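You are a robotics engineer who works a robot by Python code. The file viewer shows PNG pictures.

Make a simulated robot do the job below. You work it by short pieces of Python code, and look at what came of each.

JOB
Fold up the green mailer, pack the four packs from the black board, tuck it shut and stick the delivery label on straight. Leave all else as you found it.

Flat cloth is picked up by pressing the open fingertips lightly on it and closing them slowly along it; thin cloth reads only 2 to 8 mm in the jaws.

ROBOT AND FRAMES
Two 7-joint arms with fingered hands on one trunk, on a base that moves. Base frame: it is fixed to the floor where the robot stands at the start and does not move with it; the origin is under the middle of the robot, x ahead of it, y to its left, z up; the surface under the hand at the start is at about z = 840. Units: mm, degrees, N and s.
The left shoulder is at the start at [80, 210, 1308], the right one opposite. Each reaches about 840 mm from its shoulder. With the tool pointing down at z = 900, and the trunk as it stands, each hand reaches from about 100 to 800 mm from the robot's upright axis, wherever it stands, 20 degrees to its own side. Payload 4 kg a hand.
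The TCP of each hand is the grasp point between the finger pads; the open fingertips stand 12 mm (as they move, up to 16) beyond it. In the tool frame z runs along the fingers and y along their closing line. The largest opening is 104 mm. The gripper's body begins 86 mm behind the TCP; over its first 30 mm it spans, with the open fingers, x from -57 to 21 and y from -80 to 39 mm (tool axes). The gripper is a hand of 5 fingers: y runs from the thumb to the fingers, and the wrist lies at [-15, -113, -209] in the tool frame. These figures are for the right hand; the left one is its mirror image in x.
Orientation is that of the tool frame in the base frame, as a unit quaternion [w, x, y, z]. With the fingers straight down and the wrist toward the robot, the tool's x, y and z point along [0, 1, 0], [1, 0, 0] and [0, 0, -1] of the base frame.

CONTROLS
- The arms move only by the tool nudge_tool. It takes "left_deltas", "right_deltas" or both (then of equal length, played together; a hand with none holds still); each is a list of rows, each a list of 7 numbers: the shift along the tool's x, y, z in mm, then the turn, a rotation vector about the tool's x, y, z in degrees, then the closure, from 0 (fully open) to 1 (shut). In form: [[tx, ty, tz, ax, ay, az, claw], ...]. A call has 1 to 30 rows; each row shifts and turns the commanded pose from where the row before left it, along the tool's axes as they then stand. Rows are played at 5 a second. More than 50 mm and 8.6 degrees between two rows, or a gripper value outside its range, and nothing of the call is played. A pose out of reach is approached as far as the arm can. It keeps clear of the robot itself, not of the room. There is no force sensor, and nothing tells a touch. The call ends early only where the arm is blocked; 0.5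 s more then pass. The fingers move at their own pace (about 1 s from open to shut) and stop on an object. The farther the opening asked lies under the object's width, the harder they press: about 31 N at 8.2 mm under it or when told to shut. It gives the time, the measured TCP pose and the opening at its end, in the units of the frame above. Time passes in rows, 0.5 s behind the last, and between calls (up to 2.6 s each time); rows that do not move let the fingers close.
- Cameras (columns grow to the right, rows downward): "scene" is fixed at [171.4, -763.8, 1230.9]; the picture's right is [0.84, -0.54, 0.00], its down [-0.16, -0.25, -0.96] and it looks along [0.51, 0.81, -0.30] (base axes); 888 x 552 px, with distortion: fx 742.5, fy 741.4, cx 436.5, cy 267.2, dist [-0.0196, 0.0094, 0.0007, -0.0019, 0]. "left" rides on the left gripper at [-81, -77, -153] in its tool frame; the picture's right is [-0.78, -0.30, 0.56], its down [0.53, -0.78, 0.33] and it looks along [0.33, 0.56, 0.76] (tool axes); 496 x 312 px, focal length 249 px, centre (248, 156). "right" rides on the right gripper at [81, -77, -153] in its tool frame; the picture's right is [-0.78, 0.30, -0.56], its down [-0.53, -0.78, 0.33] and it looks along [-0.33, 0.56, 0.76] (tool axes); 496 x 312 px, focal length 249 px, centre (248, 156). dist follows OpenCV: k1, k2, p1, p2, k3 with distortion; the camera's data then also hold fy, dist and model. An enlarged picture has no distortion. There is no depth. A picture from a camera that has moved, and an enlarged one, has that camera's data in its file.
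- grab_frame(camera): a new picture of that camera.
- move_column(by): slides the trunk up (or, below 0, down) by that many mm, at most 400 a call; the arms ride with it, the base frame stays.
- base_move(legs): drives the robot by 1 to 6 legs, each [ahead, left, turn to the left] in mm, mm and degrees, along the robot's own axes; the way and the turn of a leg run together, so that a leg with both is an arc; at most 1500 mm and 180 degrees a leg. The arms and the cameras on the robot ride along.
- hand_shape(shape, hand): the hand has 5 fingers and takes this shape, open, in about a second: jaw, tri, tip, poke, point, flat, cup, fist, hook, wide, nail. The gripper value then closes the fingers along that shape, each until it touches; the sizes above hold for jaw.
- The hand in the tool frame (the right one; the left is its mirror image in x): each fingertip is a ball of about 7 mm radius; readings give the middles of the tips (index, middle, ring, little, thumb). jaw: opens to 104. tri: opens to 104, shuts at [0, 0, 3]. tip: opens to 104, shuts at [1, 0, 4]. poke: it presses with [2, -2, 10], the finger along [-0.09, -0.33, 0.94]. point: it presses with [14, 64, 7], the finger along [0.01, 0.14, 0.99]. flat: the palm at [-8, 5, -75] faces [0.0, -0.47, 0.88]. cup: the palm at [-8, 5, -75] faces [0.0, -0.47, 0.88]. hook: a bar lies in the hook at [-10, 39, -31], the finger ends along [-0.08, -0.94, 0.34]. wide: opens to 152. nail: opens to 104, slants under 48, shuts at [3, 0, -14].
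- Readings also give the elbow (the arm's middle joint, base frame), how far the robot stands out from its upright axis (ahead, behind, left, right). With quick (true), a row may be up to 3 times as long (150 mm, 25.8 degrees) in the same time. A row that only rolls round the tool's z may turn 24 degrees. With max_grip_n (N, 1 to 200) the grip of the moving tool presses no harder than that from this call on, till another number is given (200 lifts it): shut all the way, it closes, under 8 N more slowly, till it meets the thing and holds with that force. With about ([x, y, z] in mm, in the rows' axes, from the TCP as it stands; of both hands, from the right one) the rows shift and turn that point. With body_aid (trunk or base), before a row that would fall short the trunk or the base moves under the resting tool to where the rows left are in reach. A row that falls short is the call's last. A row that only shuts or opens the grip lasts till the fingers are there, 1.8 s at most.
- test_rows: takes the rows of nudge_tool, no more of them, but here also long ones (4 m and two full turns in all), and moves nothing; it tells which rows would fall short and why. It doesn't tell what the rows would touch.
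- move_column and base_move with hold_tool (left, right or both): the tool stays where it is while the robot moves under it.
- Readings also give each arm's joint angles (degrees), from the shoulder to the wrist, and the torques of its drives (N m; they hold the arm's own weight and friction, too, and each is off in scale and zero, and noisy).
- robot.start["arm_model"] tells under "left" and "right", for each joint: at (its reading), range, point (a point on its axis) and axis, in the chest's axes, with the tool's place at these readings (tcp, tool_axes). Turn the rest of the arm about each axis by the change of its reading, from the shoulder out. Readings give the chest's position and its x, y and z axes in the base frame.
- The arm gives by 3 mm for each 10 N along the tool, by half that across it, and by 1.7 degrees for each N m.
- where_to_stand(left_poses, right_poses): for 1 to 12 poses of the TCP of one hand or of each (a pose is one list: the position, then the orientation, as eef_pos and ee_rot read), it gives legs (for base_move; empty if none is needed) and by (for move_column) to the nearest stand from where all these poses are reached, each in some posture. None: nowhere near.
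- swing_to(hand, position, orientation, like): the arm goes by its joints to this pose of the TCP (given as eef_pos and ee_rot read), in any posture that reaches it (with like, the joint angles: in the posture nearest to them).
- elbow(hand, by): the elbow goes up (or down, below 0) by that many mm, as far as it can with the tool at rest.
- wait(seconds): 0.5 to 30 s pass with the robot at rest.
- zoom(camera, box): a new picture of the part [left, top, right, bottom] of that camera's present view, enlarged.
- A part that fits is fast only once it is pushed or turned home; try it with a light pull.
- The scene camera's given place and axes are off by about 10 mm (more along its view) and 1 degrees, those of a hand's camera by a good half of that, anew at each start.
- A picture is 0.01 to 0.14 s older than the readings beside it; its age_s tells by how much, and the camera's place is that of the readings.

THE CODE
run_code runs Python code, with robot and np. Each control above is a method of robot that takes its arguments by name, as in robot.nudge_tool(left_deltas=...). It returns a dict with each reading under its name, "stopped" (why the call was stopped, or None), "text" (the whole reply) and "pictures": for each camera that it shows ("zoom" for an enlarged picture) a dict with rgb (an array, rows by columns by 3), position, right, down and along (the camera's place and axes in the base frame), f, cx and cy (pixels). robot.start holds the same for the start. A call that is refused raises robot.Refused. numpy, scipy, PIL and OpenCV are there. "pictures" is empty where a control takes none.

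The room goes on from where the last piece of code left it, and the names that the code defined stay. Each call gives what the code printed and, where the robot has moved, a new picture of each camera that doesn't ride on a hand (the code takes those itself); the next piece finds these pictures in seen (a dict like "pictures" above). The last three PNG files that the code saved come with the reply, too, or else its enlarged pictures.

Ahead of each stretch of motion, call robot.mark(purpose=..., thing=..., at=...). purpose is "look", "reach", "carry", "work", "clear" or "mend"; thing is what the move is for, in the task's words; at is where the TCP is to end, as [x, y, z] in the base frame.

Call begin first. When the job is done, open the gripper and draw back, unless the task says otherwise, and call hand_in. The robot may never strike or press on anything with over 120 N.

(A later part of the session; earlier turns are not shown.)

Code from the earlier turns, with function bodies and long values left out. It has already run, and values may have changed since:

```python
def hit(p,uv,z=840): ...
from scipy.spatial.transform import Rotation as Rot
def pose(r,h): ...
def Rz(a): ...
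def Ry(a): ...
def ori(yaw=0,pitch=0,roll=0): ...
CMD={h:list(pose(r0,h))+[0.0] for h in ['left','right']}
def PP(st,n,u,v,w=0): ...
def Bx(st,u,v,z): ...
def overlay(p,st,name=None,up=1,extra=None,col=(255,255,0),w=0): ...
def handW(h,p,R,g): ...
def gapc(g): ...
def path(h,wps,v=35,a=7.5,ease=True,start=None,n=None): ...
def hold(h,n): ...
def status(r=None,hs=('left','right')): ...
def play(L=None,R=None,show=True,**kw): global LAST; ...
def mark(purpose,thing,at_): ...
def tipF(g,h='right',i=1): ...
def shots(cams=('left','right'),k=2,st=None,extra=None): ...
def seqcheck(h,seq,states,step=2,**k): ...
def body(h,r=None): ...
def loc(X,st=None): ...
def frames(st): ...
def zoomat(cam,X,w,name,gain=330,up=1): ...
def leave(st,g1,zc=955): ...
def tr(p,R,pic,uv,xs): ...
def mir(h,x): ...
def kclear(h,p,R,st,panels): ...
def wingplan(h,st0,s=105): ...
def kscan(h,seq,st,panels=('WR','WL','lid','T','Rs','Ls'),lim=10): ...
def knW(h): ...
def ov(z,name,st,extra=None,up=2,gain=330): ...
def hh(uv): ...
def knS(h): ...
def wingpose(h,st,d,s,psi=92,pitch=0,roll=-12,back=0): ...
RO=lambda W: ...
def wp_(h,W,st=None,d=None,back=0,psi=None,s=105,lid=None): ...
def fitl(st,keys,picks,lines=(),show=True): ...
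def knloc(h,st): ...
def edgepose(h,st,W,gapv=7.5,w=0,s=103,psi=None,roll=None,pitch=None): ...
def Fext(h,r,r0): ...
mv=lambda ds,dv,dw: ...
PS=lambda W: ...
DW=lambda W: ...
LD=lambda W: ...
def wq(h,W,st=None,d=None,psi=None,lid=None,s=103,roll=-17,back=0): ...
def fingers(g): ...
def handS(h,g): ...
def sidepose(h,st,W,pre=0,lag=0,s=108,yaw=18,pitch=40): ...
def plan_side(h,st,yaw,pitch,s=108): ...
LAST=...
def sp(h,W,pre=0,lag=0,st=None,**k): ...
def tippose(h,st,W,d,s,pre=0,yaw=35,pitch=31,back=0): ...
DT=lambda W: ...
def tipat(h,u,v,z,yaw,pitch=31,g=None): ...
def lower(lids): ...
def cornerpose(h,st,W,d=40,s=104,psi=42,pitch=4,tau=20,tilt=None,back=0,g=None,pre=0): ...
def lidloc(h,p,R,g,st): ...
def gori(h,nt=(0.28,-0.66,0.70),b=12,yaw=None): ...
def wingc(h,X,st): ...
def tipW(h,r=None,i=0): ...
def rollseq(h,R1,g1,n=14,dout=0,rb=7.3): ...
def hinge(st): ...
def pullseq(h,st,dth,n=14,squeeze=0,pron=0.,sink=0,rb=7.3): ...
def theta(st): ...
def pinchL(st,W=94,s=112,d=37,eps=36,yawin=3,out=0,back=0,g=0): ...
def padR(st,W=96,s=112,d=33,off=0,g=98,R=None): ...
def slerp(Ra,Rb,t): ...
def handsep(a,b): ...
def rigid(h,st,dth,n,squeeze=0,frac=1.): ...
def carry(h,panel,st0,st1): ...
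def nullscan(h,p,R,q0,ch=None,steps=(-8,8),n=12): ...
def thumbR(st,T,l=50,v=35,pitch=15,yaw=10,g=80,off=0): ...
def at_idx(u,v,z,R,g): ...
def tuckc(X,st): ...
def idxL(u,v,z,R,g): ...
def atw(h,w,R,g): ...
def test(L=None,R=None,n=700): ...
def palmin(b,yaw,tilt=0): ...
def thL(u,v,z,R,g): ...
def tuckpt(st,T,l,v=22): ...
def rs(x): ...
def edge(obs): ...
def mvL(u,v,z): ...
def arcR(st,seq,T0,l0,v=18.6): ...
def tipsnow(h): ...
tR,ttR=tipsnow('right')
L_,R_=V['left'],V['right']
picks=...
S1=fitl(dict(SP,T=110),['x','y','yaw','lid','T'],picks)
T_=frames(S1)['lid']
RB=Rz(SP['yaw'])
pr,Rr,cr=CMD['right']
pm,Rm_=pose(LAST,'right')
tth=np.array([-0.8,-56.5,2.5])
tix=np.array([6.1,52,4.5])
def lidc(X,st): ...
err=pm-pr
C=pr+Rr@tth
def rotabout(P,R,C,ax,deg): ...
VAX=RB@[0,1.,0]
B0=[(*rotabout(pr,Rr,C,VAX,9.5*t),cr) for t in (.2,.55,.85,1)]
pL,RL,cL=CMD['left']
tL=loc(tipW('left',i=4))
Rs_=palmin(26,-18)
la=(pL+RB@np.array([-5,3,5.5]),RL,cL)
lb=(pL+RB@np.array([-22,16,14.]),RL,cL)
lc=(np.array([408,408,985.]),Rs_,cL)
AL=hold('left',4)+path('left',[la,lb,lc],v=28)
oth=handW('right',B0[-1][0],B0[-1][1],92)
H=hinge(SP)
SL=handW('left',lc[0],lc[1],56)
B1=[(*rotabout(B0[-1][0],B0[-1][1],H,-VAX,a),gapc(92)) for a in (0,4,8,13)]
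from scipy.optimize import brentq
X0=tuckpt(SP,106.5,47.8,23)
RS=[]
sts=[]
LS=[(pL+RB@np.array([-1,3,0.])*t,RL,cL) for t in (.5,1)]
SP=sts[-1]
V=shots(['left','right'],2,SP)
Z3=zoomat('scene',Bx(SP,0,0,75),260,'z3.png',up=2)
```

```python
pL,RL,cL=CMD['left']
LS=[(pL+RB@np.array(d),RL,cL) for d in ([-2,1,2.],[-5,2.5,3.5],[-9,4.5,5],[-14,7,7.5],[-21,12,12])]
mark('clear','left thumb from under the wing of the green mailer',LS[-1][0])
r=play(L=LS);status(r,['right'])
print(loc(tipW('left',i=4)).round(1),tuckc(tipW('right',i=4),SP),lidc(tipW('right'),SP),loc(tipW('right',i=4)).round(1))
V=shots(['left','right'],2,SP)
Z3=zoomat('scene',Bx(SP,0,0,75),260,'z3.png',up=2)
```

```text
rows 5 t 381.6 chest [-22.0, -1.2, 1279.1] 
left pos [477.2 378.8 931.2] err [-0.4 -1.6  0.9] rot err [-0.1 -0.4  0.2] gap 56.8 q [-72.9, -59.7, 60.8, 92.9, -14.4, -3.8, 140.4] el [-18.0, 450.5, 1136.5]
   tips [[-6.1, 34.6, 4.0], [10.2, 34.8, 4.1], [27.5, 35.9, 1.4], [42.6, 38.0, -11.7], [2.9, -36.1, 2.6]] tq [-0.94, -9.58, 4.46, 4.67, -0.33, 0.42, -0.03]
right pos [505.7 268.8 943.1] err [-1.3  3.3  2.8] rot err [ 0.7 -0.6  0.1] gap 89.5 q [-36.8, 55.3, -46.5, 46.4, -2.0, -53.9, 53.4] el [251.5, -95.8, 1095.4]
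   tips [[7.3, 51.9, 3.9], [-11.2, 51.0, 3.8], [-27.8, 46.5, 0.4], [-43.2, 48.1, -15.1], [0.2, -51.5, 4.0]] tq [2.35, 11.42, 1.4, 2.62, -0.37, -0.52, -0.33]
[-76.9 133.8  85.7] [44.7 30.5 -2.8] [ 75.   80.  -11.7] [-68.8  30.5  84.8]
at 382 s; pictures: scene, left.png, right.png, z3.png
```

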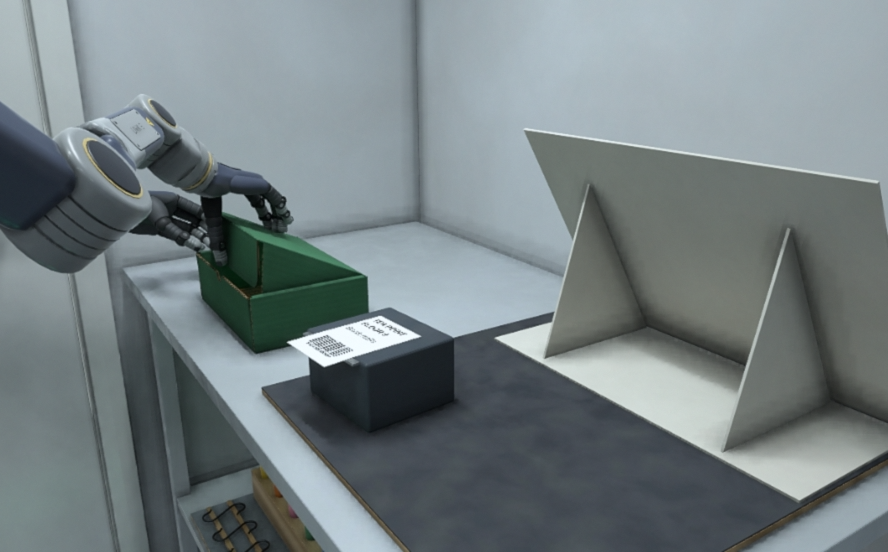

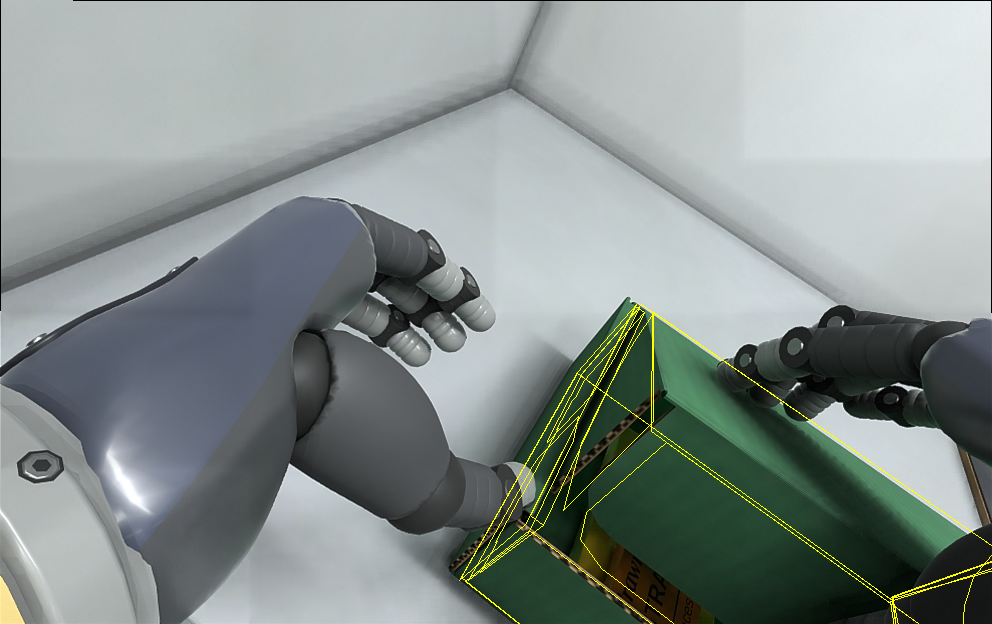

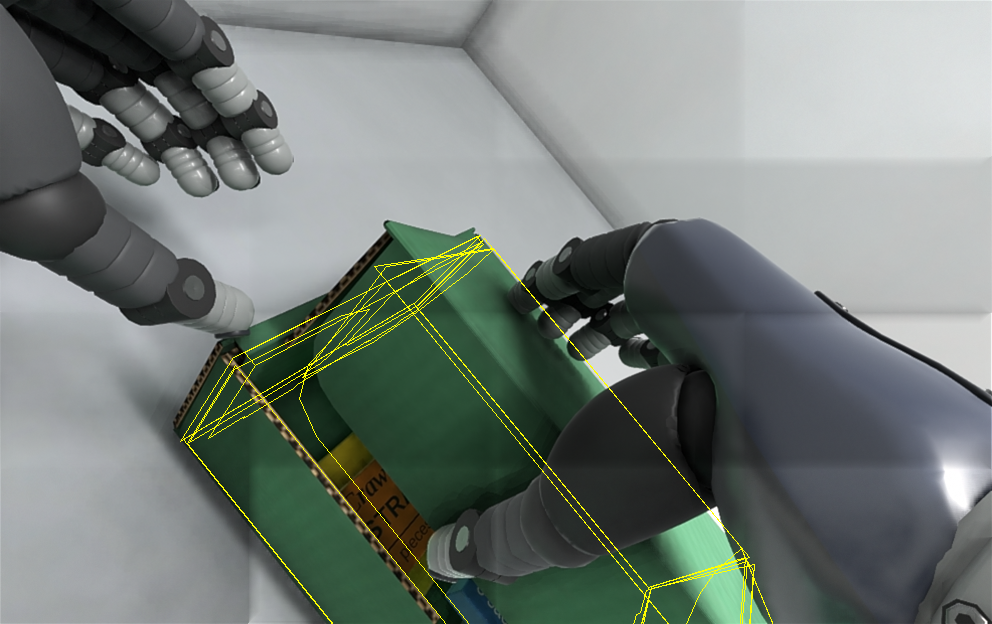

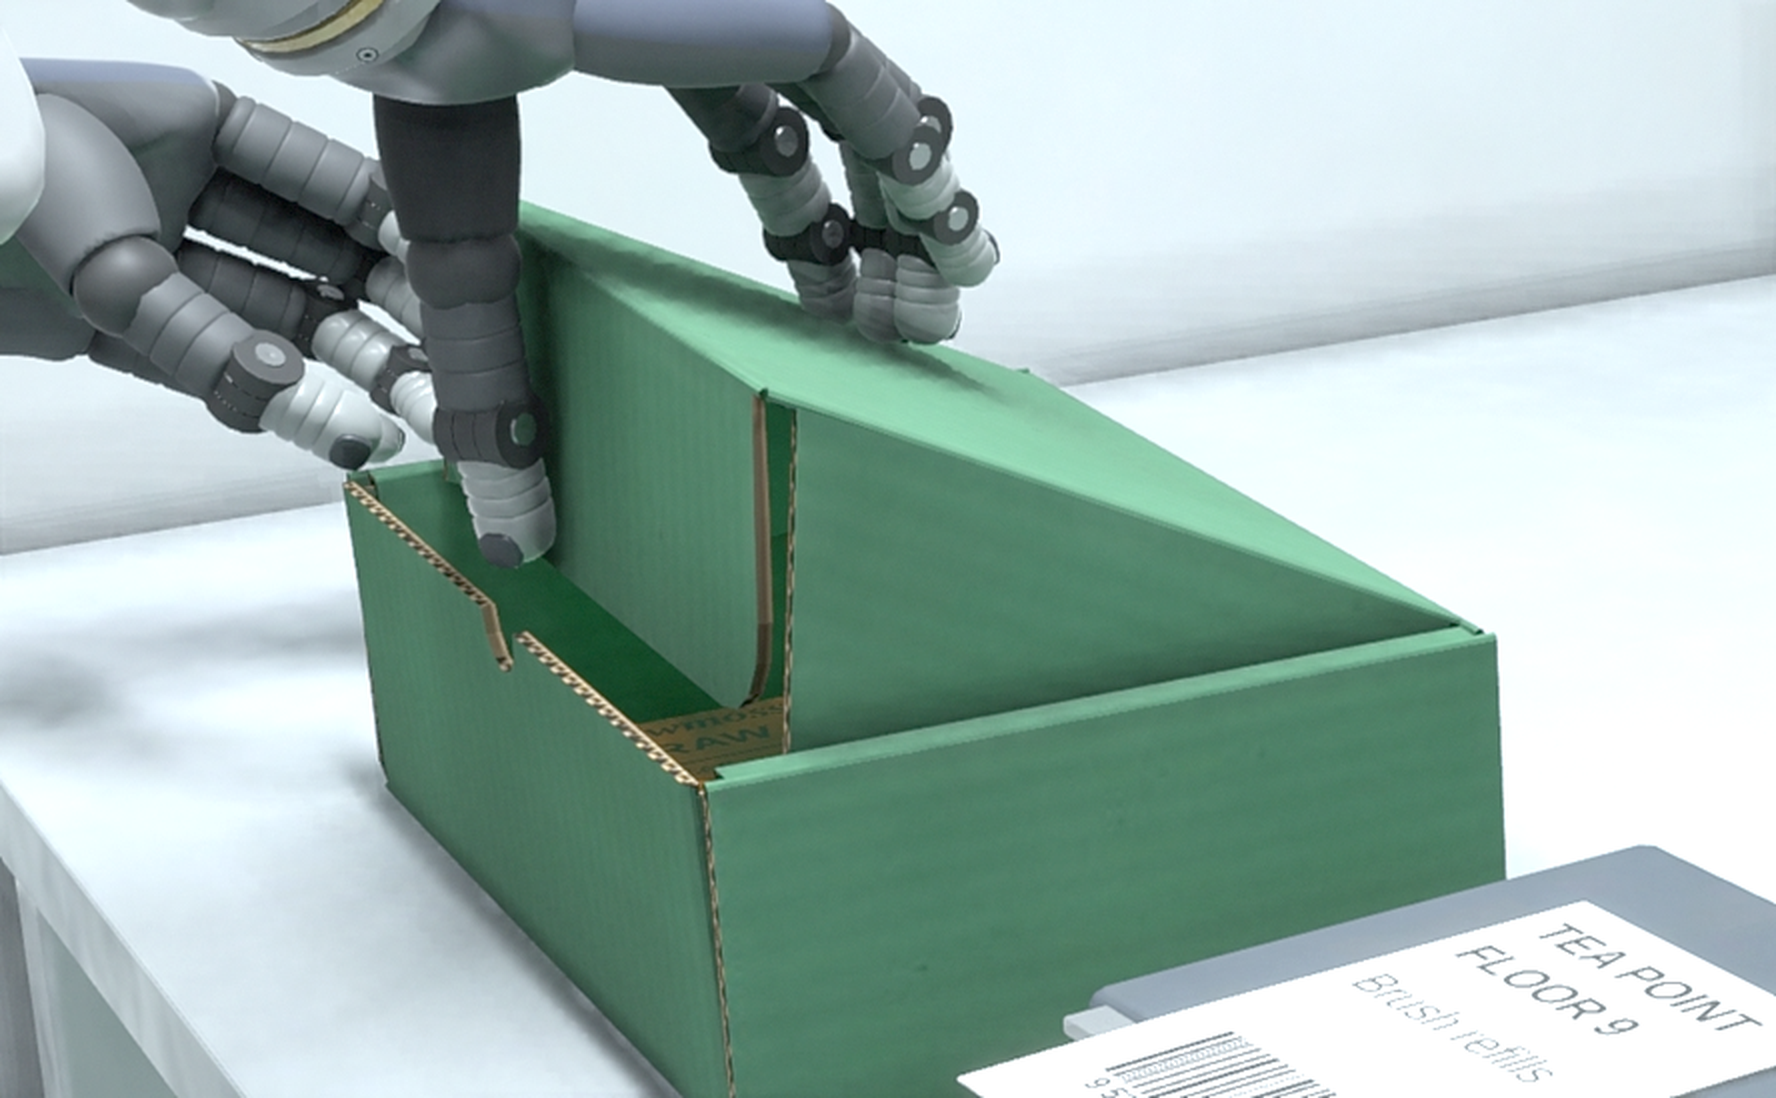

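```python
L_,R_=V['left'],V['right']
picks=[('F',(-152,120.5),Z3,hh((347,484))),('F',(-152,-120.5),Z3,hh((694,785))),('F',(-152,11),Z3,hh((487,603))),('F',(-152,-11),Z3,hh((520,636))),('B',(152,-120.5),Z3,hh((1480,632))),
('F',(-79,120.5,-1.5),Z3,hh((387,789))),('lid',(307,-112.5,0),Z3,hh((764,393))),('B',(152,120.5,-1.5),Z3,hh((1026,371))),
('T',(374,-87,-1.5),Z3,hh((726,703))),('T',(354,-107,0),Z3,hh((764,626))),('lid',(307,112.5,0),R_,(388,224)),('lid',(307,112.5,0),L_,(660,394)),('B',(152,120.5),L_,(629,300))]
S1=fitl(dict(SP,T=110),['x','y','yaw','lid','T'],picks)
print('theta',theta(S1));print(tuckc(tipW('right',i=4),S1),loc(tipW('right',i=4),S1).round(1),[lidc(tipW('right',i=i),S1) for i in range(3)])
print('tuck tip',loc(PP(S1,'T',374,0,-1.5),S1).round(1))
overlay(Z3,S1,'z3.png',up=2)
```

```text
{'x': 528.5, 'y': 224.42, 'yaw': -0.25, 'lid': 67.71, 'T': 111.63} res [1.2 0.2 0.9 0.9 0.6 3.8 2.5 3.2 1.4 1.9 2.  1.7 1. ] []
theta 26.290000000000006
[57.4 23.4 -7.6] [-67.2  23.4  84.8] [array([74.3, 73. , -5.7]), array([67.7, 55.9, -8.7]), array([ 66.4,  38.7, -11.7])]
tuck tip [-61.8   0.   74.8]
at 382 s; pictures: z3.png
```

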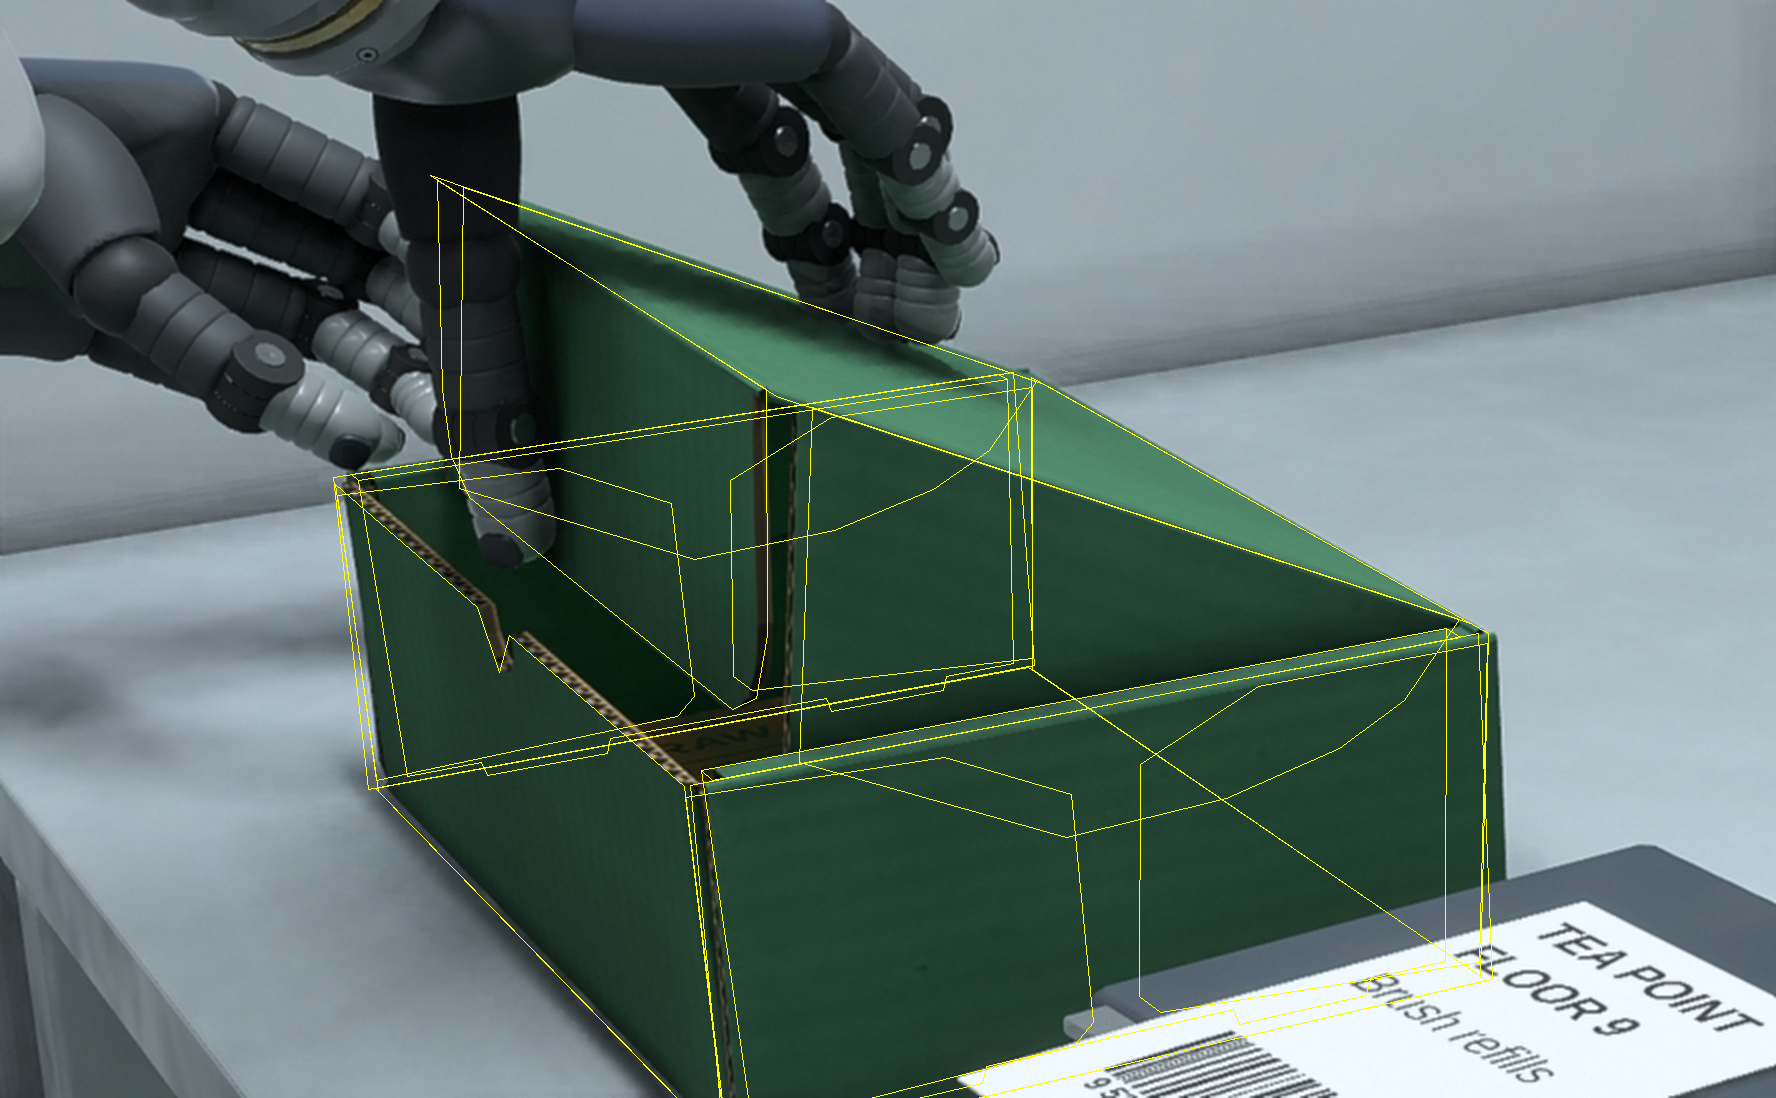

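```python
SP=dict(S1);RB=Rz(SP['yaw'])
pr,Rr,cr=CMD['right'];pm,Rm_=pose(LAST,'right')
tth=np.array([0.2,-52.5,3.5]);tix=np.array([6.5,52,3.9])
pitch0=np.degrees(np.arcsin(Rr[2,1]));print('pitch',pitch0,'roll',np.degrees(np.arcsin(Rr[2,0])),lidc(pr+Rr@tix,SP),loc(pr+Rr@tth))
w0=lidc(pr+Rr@tix,SP)[2];th0=loc(pr+Rr@tth)
RS=[];sts=[]
for th,du,zt,yaw,T in ((25.3,-1,0,30,110),(23,-4.5,0.5,29,106),(20,-9,1,28,102),(17,-14,1.5,26,98),(13.5,-21,2,24,95),(10,-29,0,22,92),(6.5,-36,-3,20,89),(3.5,-42,-6,18.5,87),(1,-46,-9,17.5,85),(-1,-48,-11.5,17,84),(-2.5,-48,-13.5,17,83)):
    st=dict(SP,lid=94-th,T=T);Cn=Bx(SP,th0[0]+du,th0[1]-(30-yaw)*.9,th0[2]+zt)
    def pz(pt):
        R=RB@ori(yaw,pt,0);return Cn-R@tth,R
    pt=brentq(lambda pt:lidc(pz(pt)[0]+pz(pt)[1]@tix,st)[2]-w0,-20,30);p,R=pz(pt)
    RS.append((p,R,gapc(90)));sts.append(st);print(th,round(pt,1),lidc(p+R@tix,st),loc(Cn).round(0))
o=seqcheck('right',RS,sts,step=2,w=.0001,other=body('left'),lim=10)
r=test(R=RS,n=60)
```

```text
pitch 13.632622801860263 roll 0.0026435052199043655 [71.  69.  -3.4] [-67.0868808   19.49949151  83.04637037]
25.3 14.3 [76.4 75.6 -3.4] [-68.  19.  83.]
23 12.6 [76.9 73.6 -3.4] [-72.  19.  84.]
20 10.6 [78.3 71.5 -3.4] [-76.  18.  84.]
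17 8.3 [79.4 66.9 -3.4] [-81.  16.  85.]
13.5 5.9 [82.8 62.1 -3.4] [-88.  14.  85.]
10 4.8 [87.9 57.2 -3.4] [-96.  12.  83.]
6.5 3.9 [92.3 52.1 -3.4] [-103.   10.   80.]
3.5 3.0 [96.6 48.2 -3.4] [-109.    9.   77.]
1 2.4 [99.6 45.7 -3.4] [-113.    8.   74.]
-1 1.8 [101.1  44.4  -3.4] [-115.    8.   72.]
-2.5 1.5 [101.1  44.4  -3.4] [-115.    8.   70.]
0        [-35  55 -46  47   1 -51  47]  el [ 253 -100 1095] wr [ 371  176 1115] ['F:th_tip 8', 'lid:idx_tip -5', 'T:th_tip -2'] other cam-cam 49
2        [-37  56 -45  45   3 -55  47]  el [ 252  -92 1100] wr [ 372  183 1123] ['F:th_tip 5', 'lid:idx_tip -5', 'T:th_tip 0'] other cam-cam 42
4        [-39  57 -43  44   5 -61  48]  el [ 251  -83 1105] wr [ 371  192 1132] ['F:th_tip 7', 'lid:idx_tip -5', 'T:th_tip 9'] other cam-cam 36
6        [-40  56 -42  45   3 -65  52]  el [ 246  -81 1100] wr [ 360  196 1130] ['lid:idx_tip -5'] other cam-cam 32
8        [-40  55 -42  46   2 -67  55]  el [ 242  -80 1097] wr [ 353  198 1126] ['lid:mid_tip -5'] other cam-cam 31
10       [-41  55 -41  45   2 -67  55]  el [ 240  -78 1096] wr [ 354  199 1122] ['lid:mid_tip -6'] other cam-cam 31
every row is in reach
right fingertips at the last pose, as
at 382 s; pictures: scene
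```

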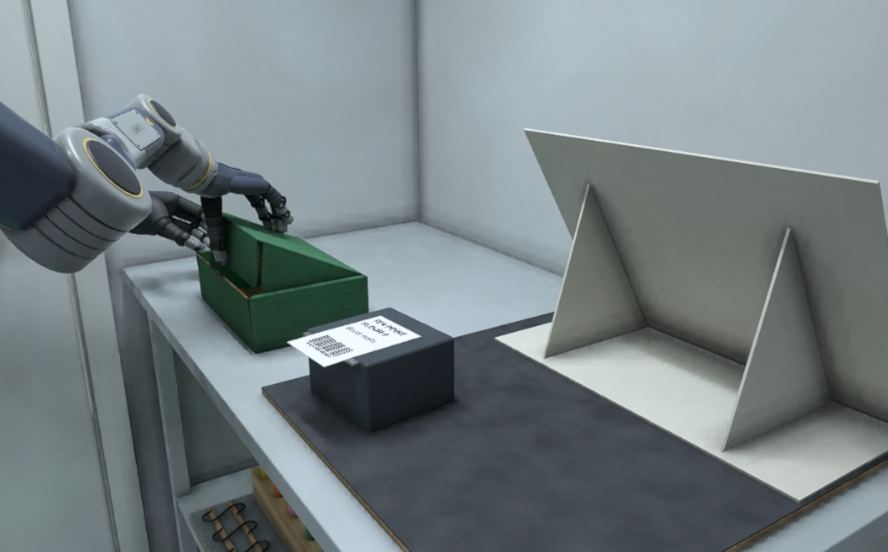

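```python
yaw0=np.degrees(np.arctan2(*(RB.T@Rr[:,1])[[1,0]]));print(yaw0)
RS=[];sts=[]
for th,s_,zt,g,T in ((25.2,71,0,90,110),(22.8,71.5,0.5,92,106),(20,72,1,95,102),(17,73,1.5,98,98),(13.5,74,2,101,95),(10,75.5,1.5,104,92),(6.5,77,0,104,89),(3.5,78,-2,104,87),(1,79,-4.5,104,85),(-1,79,-6.5,104,84)):
    st=dict(SP,lid=94-th,T=T);Ix=PP(st,'lid',152+s_,69-(26-th)*.15,w0);ti=tipF(g,'right',0);tt=tipF(g,'right',4)
    def pz(pt):
        R=RB@ori(yaw0-(26-th)*.15,pt,0);return Ix-R@ti,R
    pt=brentq(lambda pt:loc(pz(pt)[0]+pz(pt)[1]@tt)[2]-th0[2]-zt,-20,30);p,R=pz(pt)
    RS.append((p,R,gapc(g)));sts.append(st);print(th,round(pt,1),loc(p+R@tt).round(0),loc(p).round(0))
print(loc(pr).round(0),[handsep(CMD['left'],b) for b in RS][::3])
mark('work','lid of the green mailer: press it shut',RS[-1][0])
tqR=list(LAST['right_joint torques'])
r=play(R=RS)
SP=sts[-1]
print(lidc(tipW('right'),SP),loc(tipW('right',i=4)).round(1))
V=shots(['left','right'],2,SP)
Z3=zoomat('scene',Bx(SP,0,0,60),260,'z3.png',up=2)
```

```text
25.54342171791994
25.2 13.1 [-69.  20.  83.] [-23.  41.  98.]
22.8 11.3 [-73.  19.  84.] [-26.  41.  97.]
20 9.1 [-79.  17.  84.] [-29.  40.  95.]
17 7.0 [-85.  16.  85.] [-33.  39.  94.]
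13.5 4.5 [-91.  15.  85.] [-37.  39.  92.]
10 2.7 [-97.  14.  85.] [-42.  38.  90.]
6.5 1.3 [-99.  15.  83.] [-44.  38.  87.]
3.5 0.4 [-101.   15.   81.] [-46.  38.  84.]
1 -0.1 [-103.   16.   79.] [-47.  38.  81.]
-1 -0.4 [-103.   16.   77.] [-48.  38.  79.]
[-22.  41.  99.] ['cam-cam 42', 'cam-cam 35', 'cam-cam 28', 'cam-cam 26']
rows 10 t 384.1 chest [-21.5, -1.4, 1279.2] 
right pos [480.3 262.3 923.9] err [-0.7 -0.1  3.6] rot err [ 0.5 -1.1  0.4] gap 104.2 q [-42.0, 60.3, -41.9, 37.1, 8.1, -62.2, 48.5] el [250.1, -70.9, 1118.2]
   tips [[6.0, 58.9, 3.9], [-10.5, 62.5, 3.4], [-27.4, 59.0, 0.2], [-42.0, 54.8, -18.3], [0.1, -60.0, 1.9]] tq [-0.04, 10.32, 0.62, 2.83, 0.53, -0.56, -0.03]
[79.9 65.2 -7.9] [-104.1   15.4   79.7]
at 384 s; pictures: scene, left.png, right.png, z3.png
```

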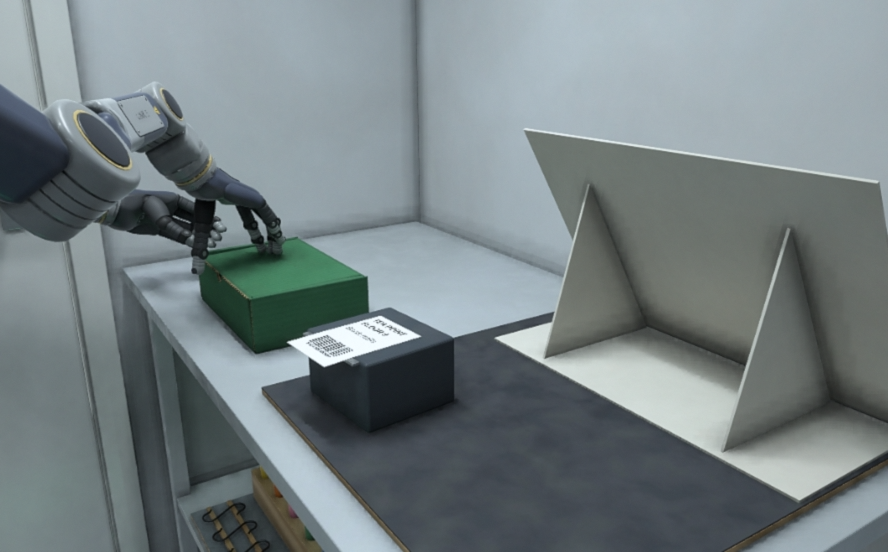

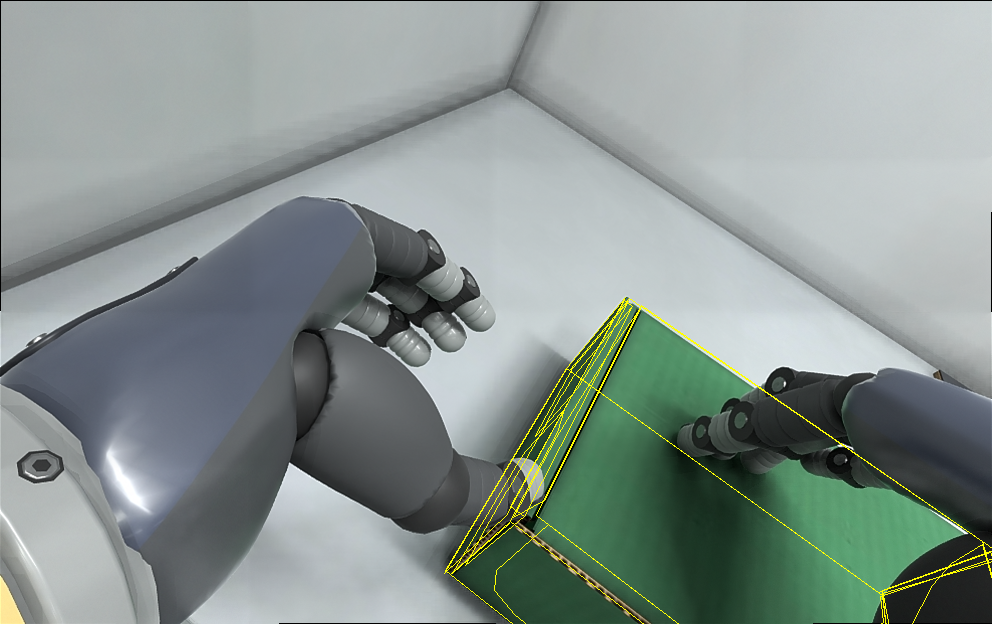

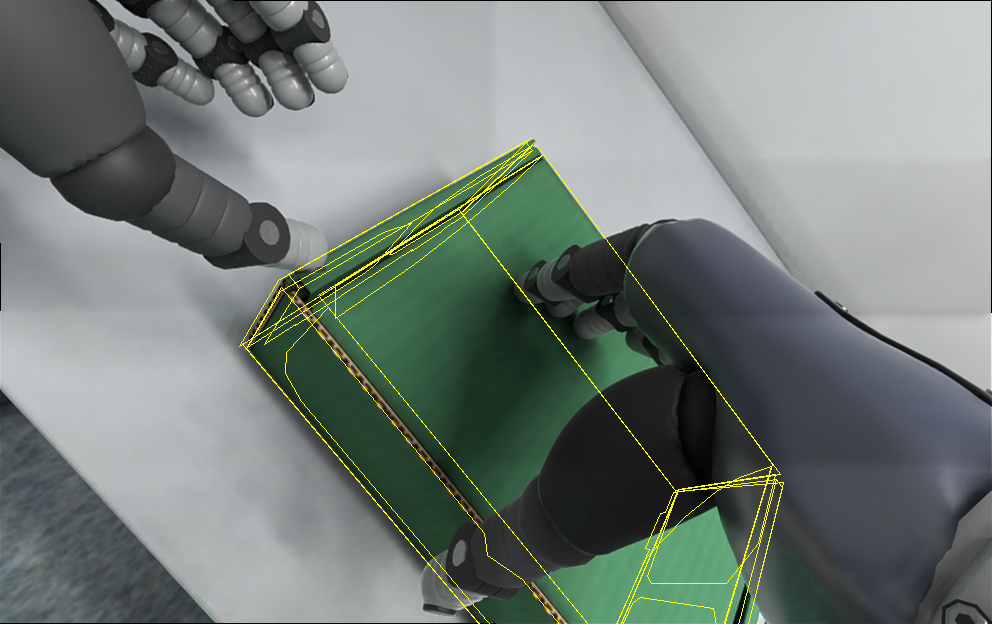

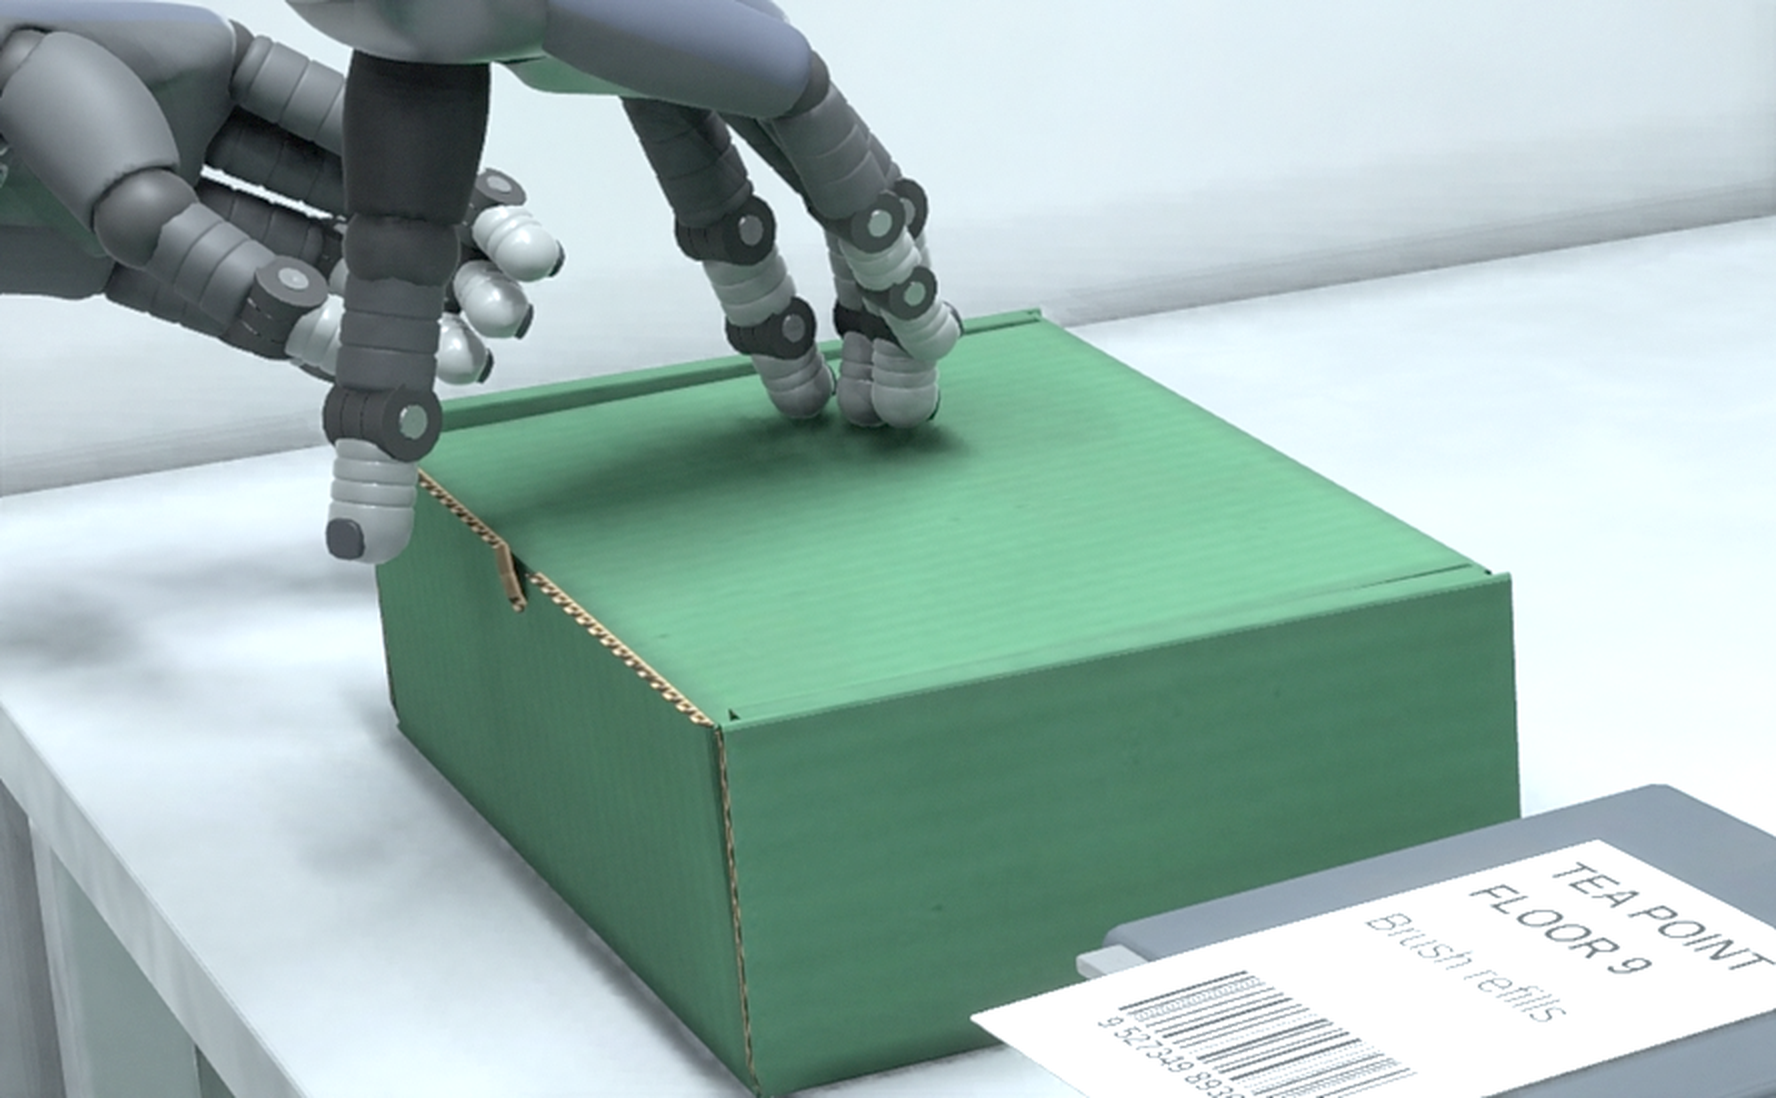

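```python
ZA=zoomat('scene',np.array([490,-108,915.]),170,'z1.png',gain=255,up=2)
ZB=zoomat('scene',np.array([448,-140,920.]),60,'z2.png',gain=255,up=1)
ZC=zoomat('scene',np.array([448,-72,920.]),60,'z3.png',gain=255,up=1)
```

```text
at 384 s; pictures: z1.png, z2.png, z3.png
```

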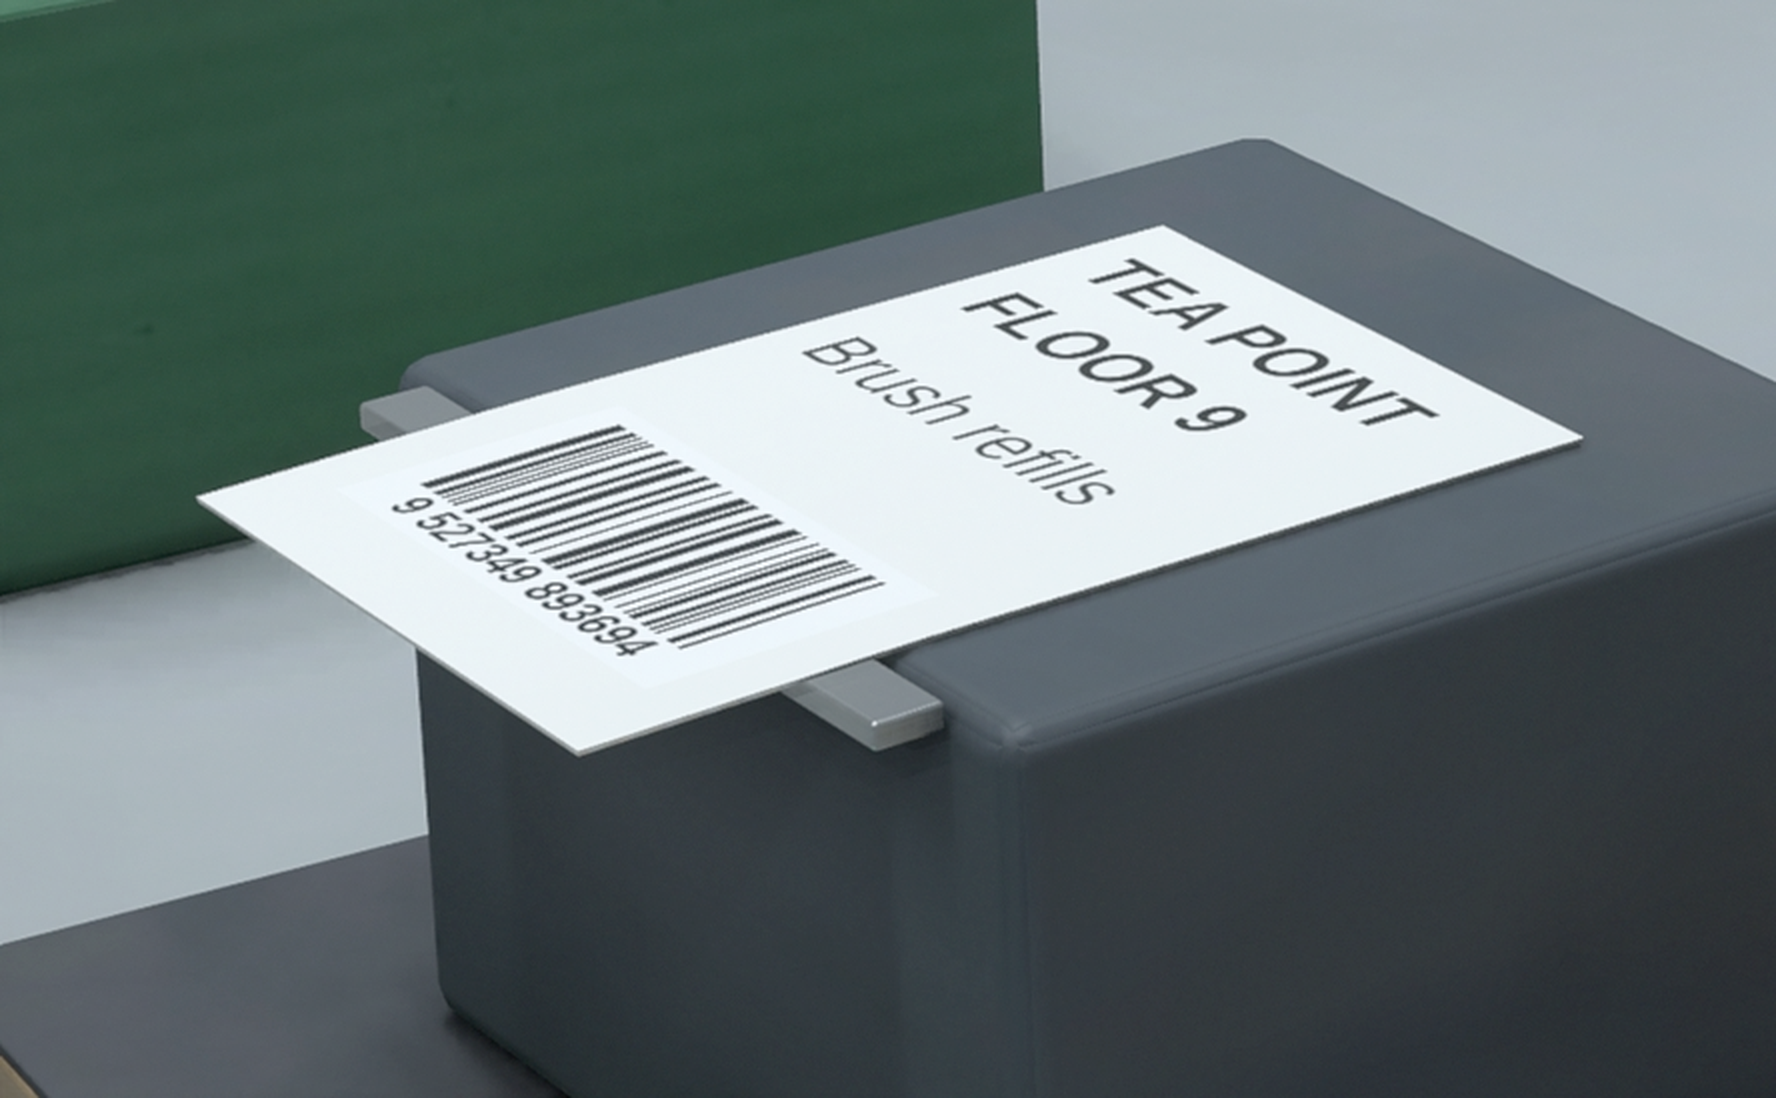

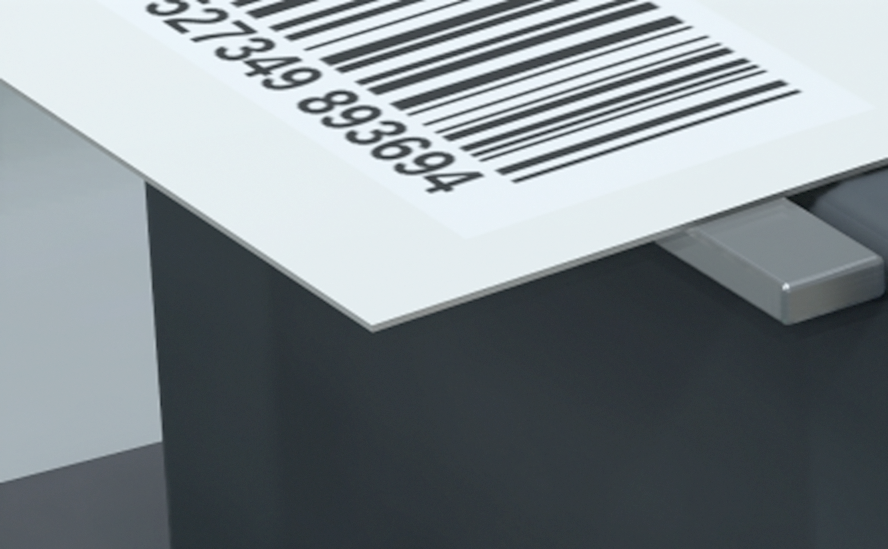

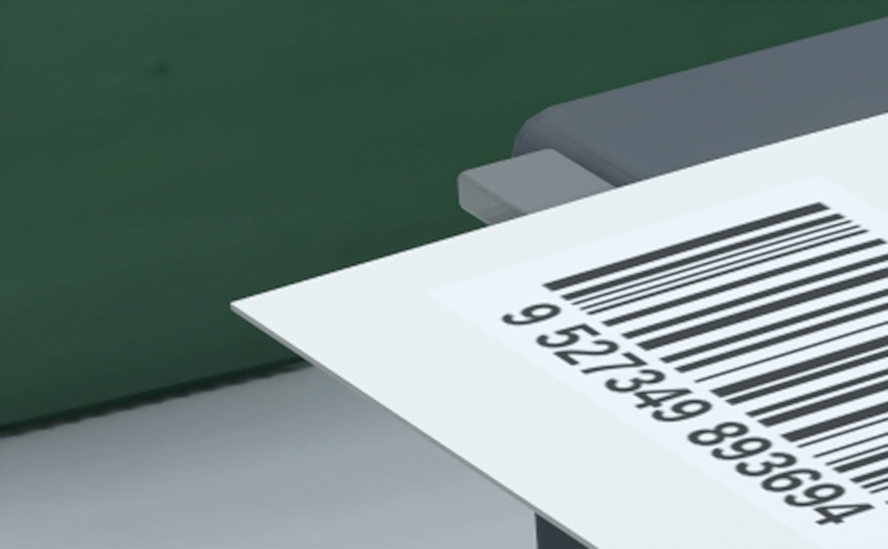

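```python
cs={k:hit(ZA,hh(uv),924.5) for k,uv in dict(bl=(196,496),br=(580,750),tl=(1163,225),tr=(1582,436)).items()}
print({k:v.round(1) for k,v in cs.items()})
LC=np.mean(list(cs.values()),0);d=cs['tl']+cs['tr']-cs['bl']-cs['br'];w=cs['bl']+cs['tl']-cs['br']-cs['tr']
print(LC.round(1),np.linalg.norm(d)/2,np.linalg.norm(w)/2,np.degrees(np.arctan2(d[1],d[0])),np.degrees(np.arctan2(w[1],w[0]))-90)
LY=np.degrees(np.arctan2(d[1],d[0]));RLb=Rz(LY)
for z in (921,922.5): print('bar',[(RLb.T@(hit(ZA,hh(uv),z)-LC)).round(1) for uv in ((873,724),(361,405),(940,703))])
HY=18
def labgrip(c,Rl,depth=8,lat=0,back=0,g=0,hy=None):
    R=Rl@ori(HY if hy is None else hy,90,0);return c+Rl@np.array([-57+depth,lat,0])-R@np.array([0,0,back*1.]),R,gapc(g)
pre=labgrip(LC,RLb,back=42,g=50)
pr,Rr,cr=CMD['right']
w1=(pr+[-6,-4,34],slerp(Rr,pre[1],.05),cr);w2=(np.array([425,110,990.]),slerp(Rr,pre[1],.42),gapc(84));w3=(np.array([385,-70,960.]),slerp(Rr,pre[1],.84),gapc(58))
AR=path('right',[w1,w2,w3,pre],v=44,a=8);print(len(AR))
lrest=(np.array([425,400,1045.]),palmin(30,-25),CMD['left'][2]);pL,RL,cL=CMD['left']
AL=path('left',[(pL+[-14,12,22],RL,cL),lrest],v=26);print(len(AL))
o=seqcheck('right',AR+[labgrip(LC,RLb,g=40)],SP,step=2,w=.0001,lim=20)
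o2=seqcheck('left',AL,SP,step=2,w=.0001,lim=20)
print([handsep(a,b) for a,b in zip(AL,AR)])
def Rtilt(a): return RB@Ry(a)
cplace=Bx(SP,62,0,73.5)-Rtilt(20)@[57,0,0]
pl=labgrip(cplace,Rtilt(20));up=labgrip(LC+[-15,0,50],RLb@Ry(15));mid=labgrip(np.array([490,60,985.]),Rz(2)@Ry(18))
o=seqcheck('right',[up,mid,pl],SP,step=1,w=.0001,lim=20,q0=o[-1][0])
r=test(L=AL+[AL[-1]]*(len(AR)+4-len(AL)),R=AR+[labgrip(LC,RLb,g=40),up,mid,pl],n=400)
```

```text
{'bl': array([429.6, -76.5, 924.5]), 'br': array([ 436.8, -152.5,  924.5]), 'tl': array([544.5, -64. , 924.5]), 'tr': array([ 551.4, -139.7,  924.5])}
[ 490.6 -108.2  924.5] 115.44403488792301 76.19775027349851 6.305238598379296 5.290880489165616
bar [array([-30.7, -44. ,  -3.5]), array([-28.9,  56.4,  -3.5]), array([-23.4, -44.1,  -3.5])]
bar [array([-32.4, -46.8,  -2. ]), array([-30.7,  53.1,  -2. ]), array([-25.1, -46.9,  -2. ])]
14
7
0        [-41  60 -41  40   7 -65  48]  el [ 252  -69 1117] wr [ 374  204 1144] ['lid:mid_tip 13'] 
2        [-33  49 -46  65  -5 -69  54]  el [ 243 -119 1074] wr [ 322  161 1151] [] 
4        [-15  28 -55  92 -26 -63  54]  el [ 176 -203 1009] wr [ 259   65 1117] [] 
6        [  6  -5 -55 104 -51 -30  48]  el [   8 -226  982] wr [ 214  -22 1062] [] 
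8        [ 34 -36 -41 103 -68  28  44]  el [-112 -113 1044] wr [ 184 -101  990] [] 
10       [ 37 -31 -25  90 -52  59  36]  el [ -90 -114 1031] wr [ 179 -171  910] [] 
12       [ 41 -16 -24  66 -40  81  31]  el [ -31 -154  996] wr [ 209 -222  829] [] 
14       [ 40  -4 -38  55 -25  79  21]  el [  10 -200  981] wr [ 257 -213  811] ['table:wrist 29', 'disp:th_tip 9', 'label:th_tip 16'] 
0        [-73 -62  60  94 -12  -4 140]  el [ -18  461 1146] wr [ 259  424 1035] ['F:th_tip 16', 'FL:th_tip 18', 'Lo:th_tip 14', 'Ls:th_tip 13', 'Li:th_tip 16', 'handle:fore 43'] 
2        [-66 -64  63 100  44  -7  84]  el [ -49  453 1155] wr [ 239  431 1070] ['handle:fore 50'] 
4        [-54 -55  70 112  37 -22  85]  el [ -86  403 1112] wr [ 215  405 1112] [] 
6        [-48 -46  72 120  28 -34  88]  el [ -88  361 1073] wr [ 206  378 1137] [] 
['cam-cam 32', 'cam-cam 48', 'cam-cam 80', 'cam-cam 125', 'wrist-cam 168', 'wrist-cam 200', 'wrist-cam 235']
0        [ 35 -21 -23  91 -50  54  47]  el [ -60 -145 1007] wr [ 221 -216  928] [] 
1        [ 55 -32 -64  84 -37  38  13]  el [ -59  -83 1031] wr [226 -28 952] [] 
2        [ 97 -48 -86  34 -40  58 -16]  el [  62    9 1081] wr [269 147 911] [] 
every row is in reach
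left fingertips at the last pose, as now bent (base frame): [[445.0, 428.0, 1048.0], [438.0, 432.0, 1033.0], [428.0, 437.0, 1020.0], [412.0, 447.0, 1014.0], [412.0, 365.0, 1043.0]]
right fingertips at the last pose, as now bent (base frame): [[510.0, 231.0, 1005.0], [517.0, 215.0, 1007.0], [517.0, 198.0, 1003.0], [504.0, 179.0, 1003.0], [471.0, 225.0, 893.0]]
at 384 s; pictures: scene
```

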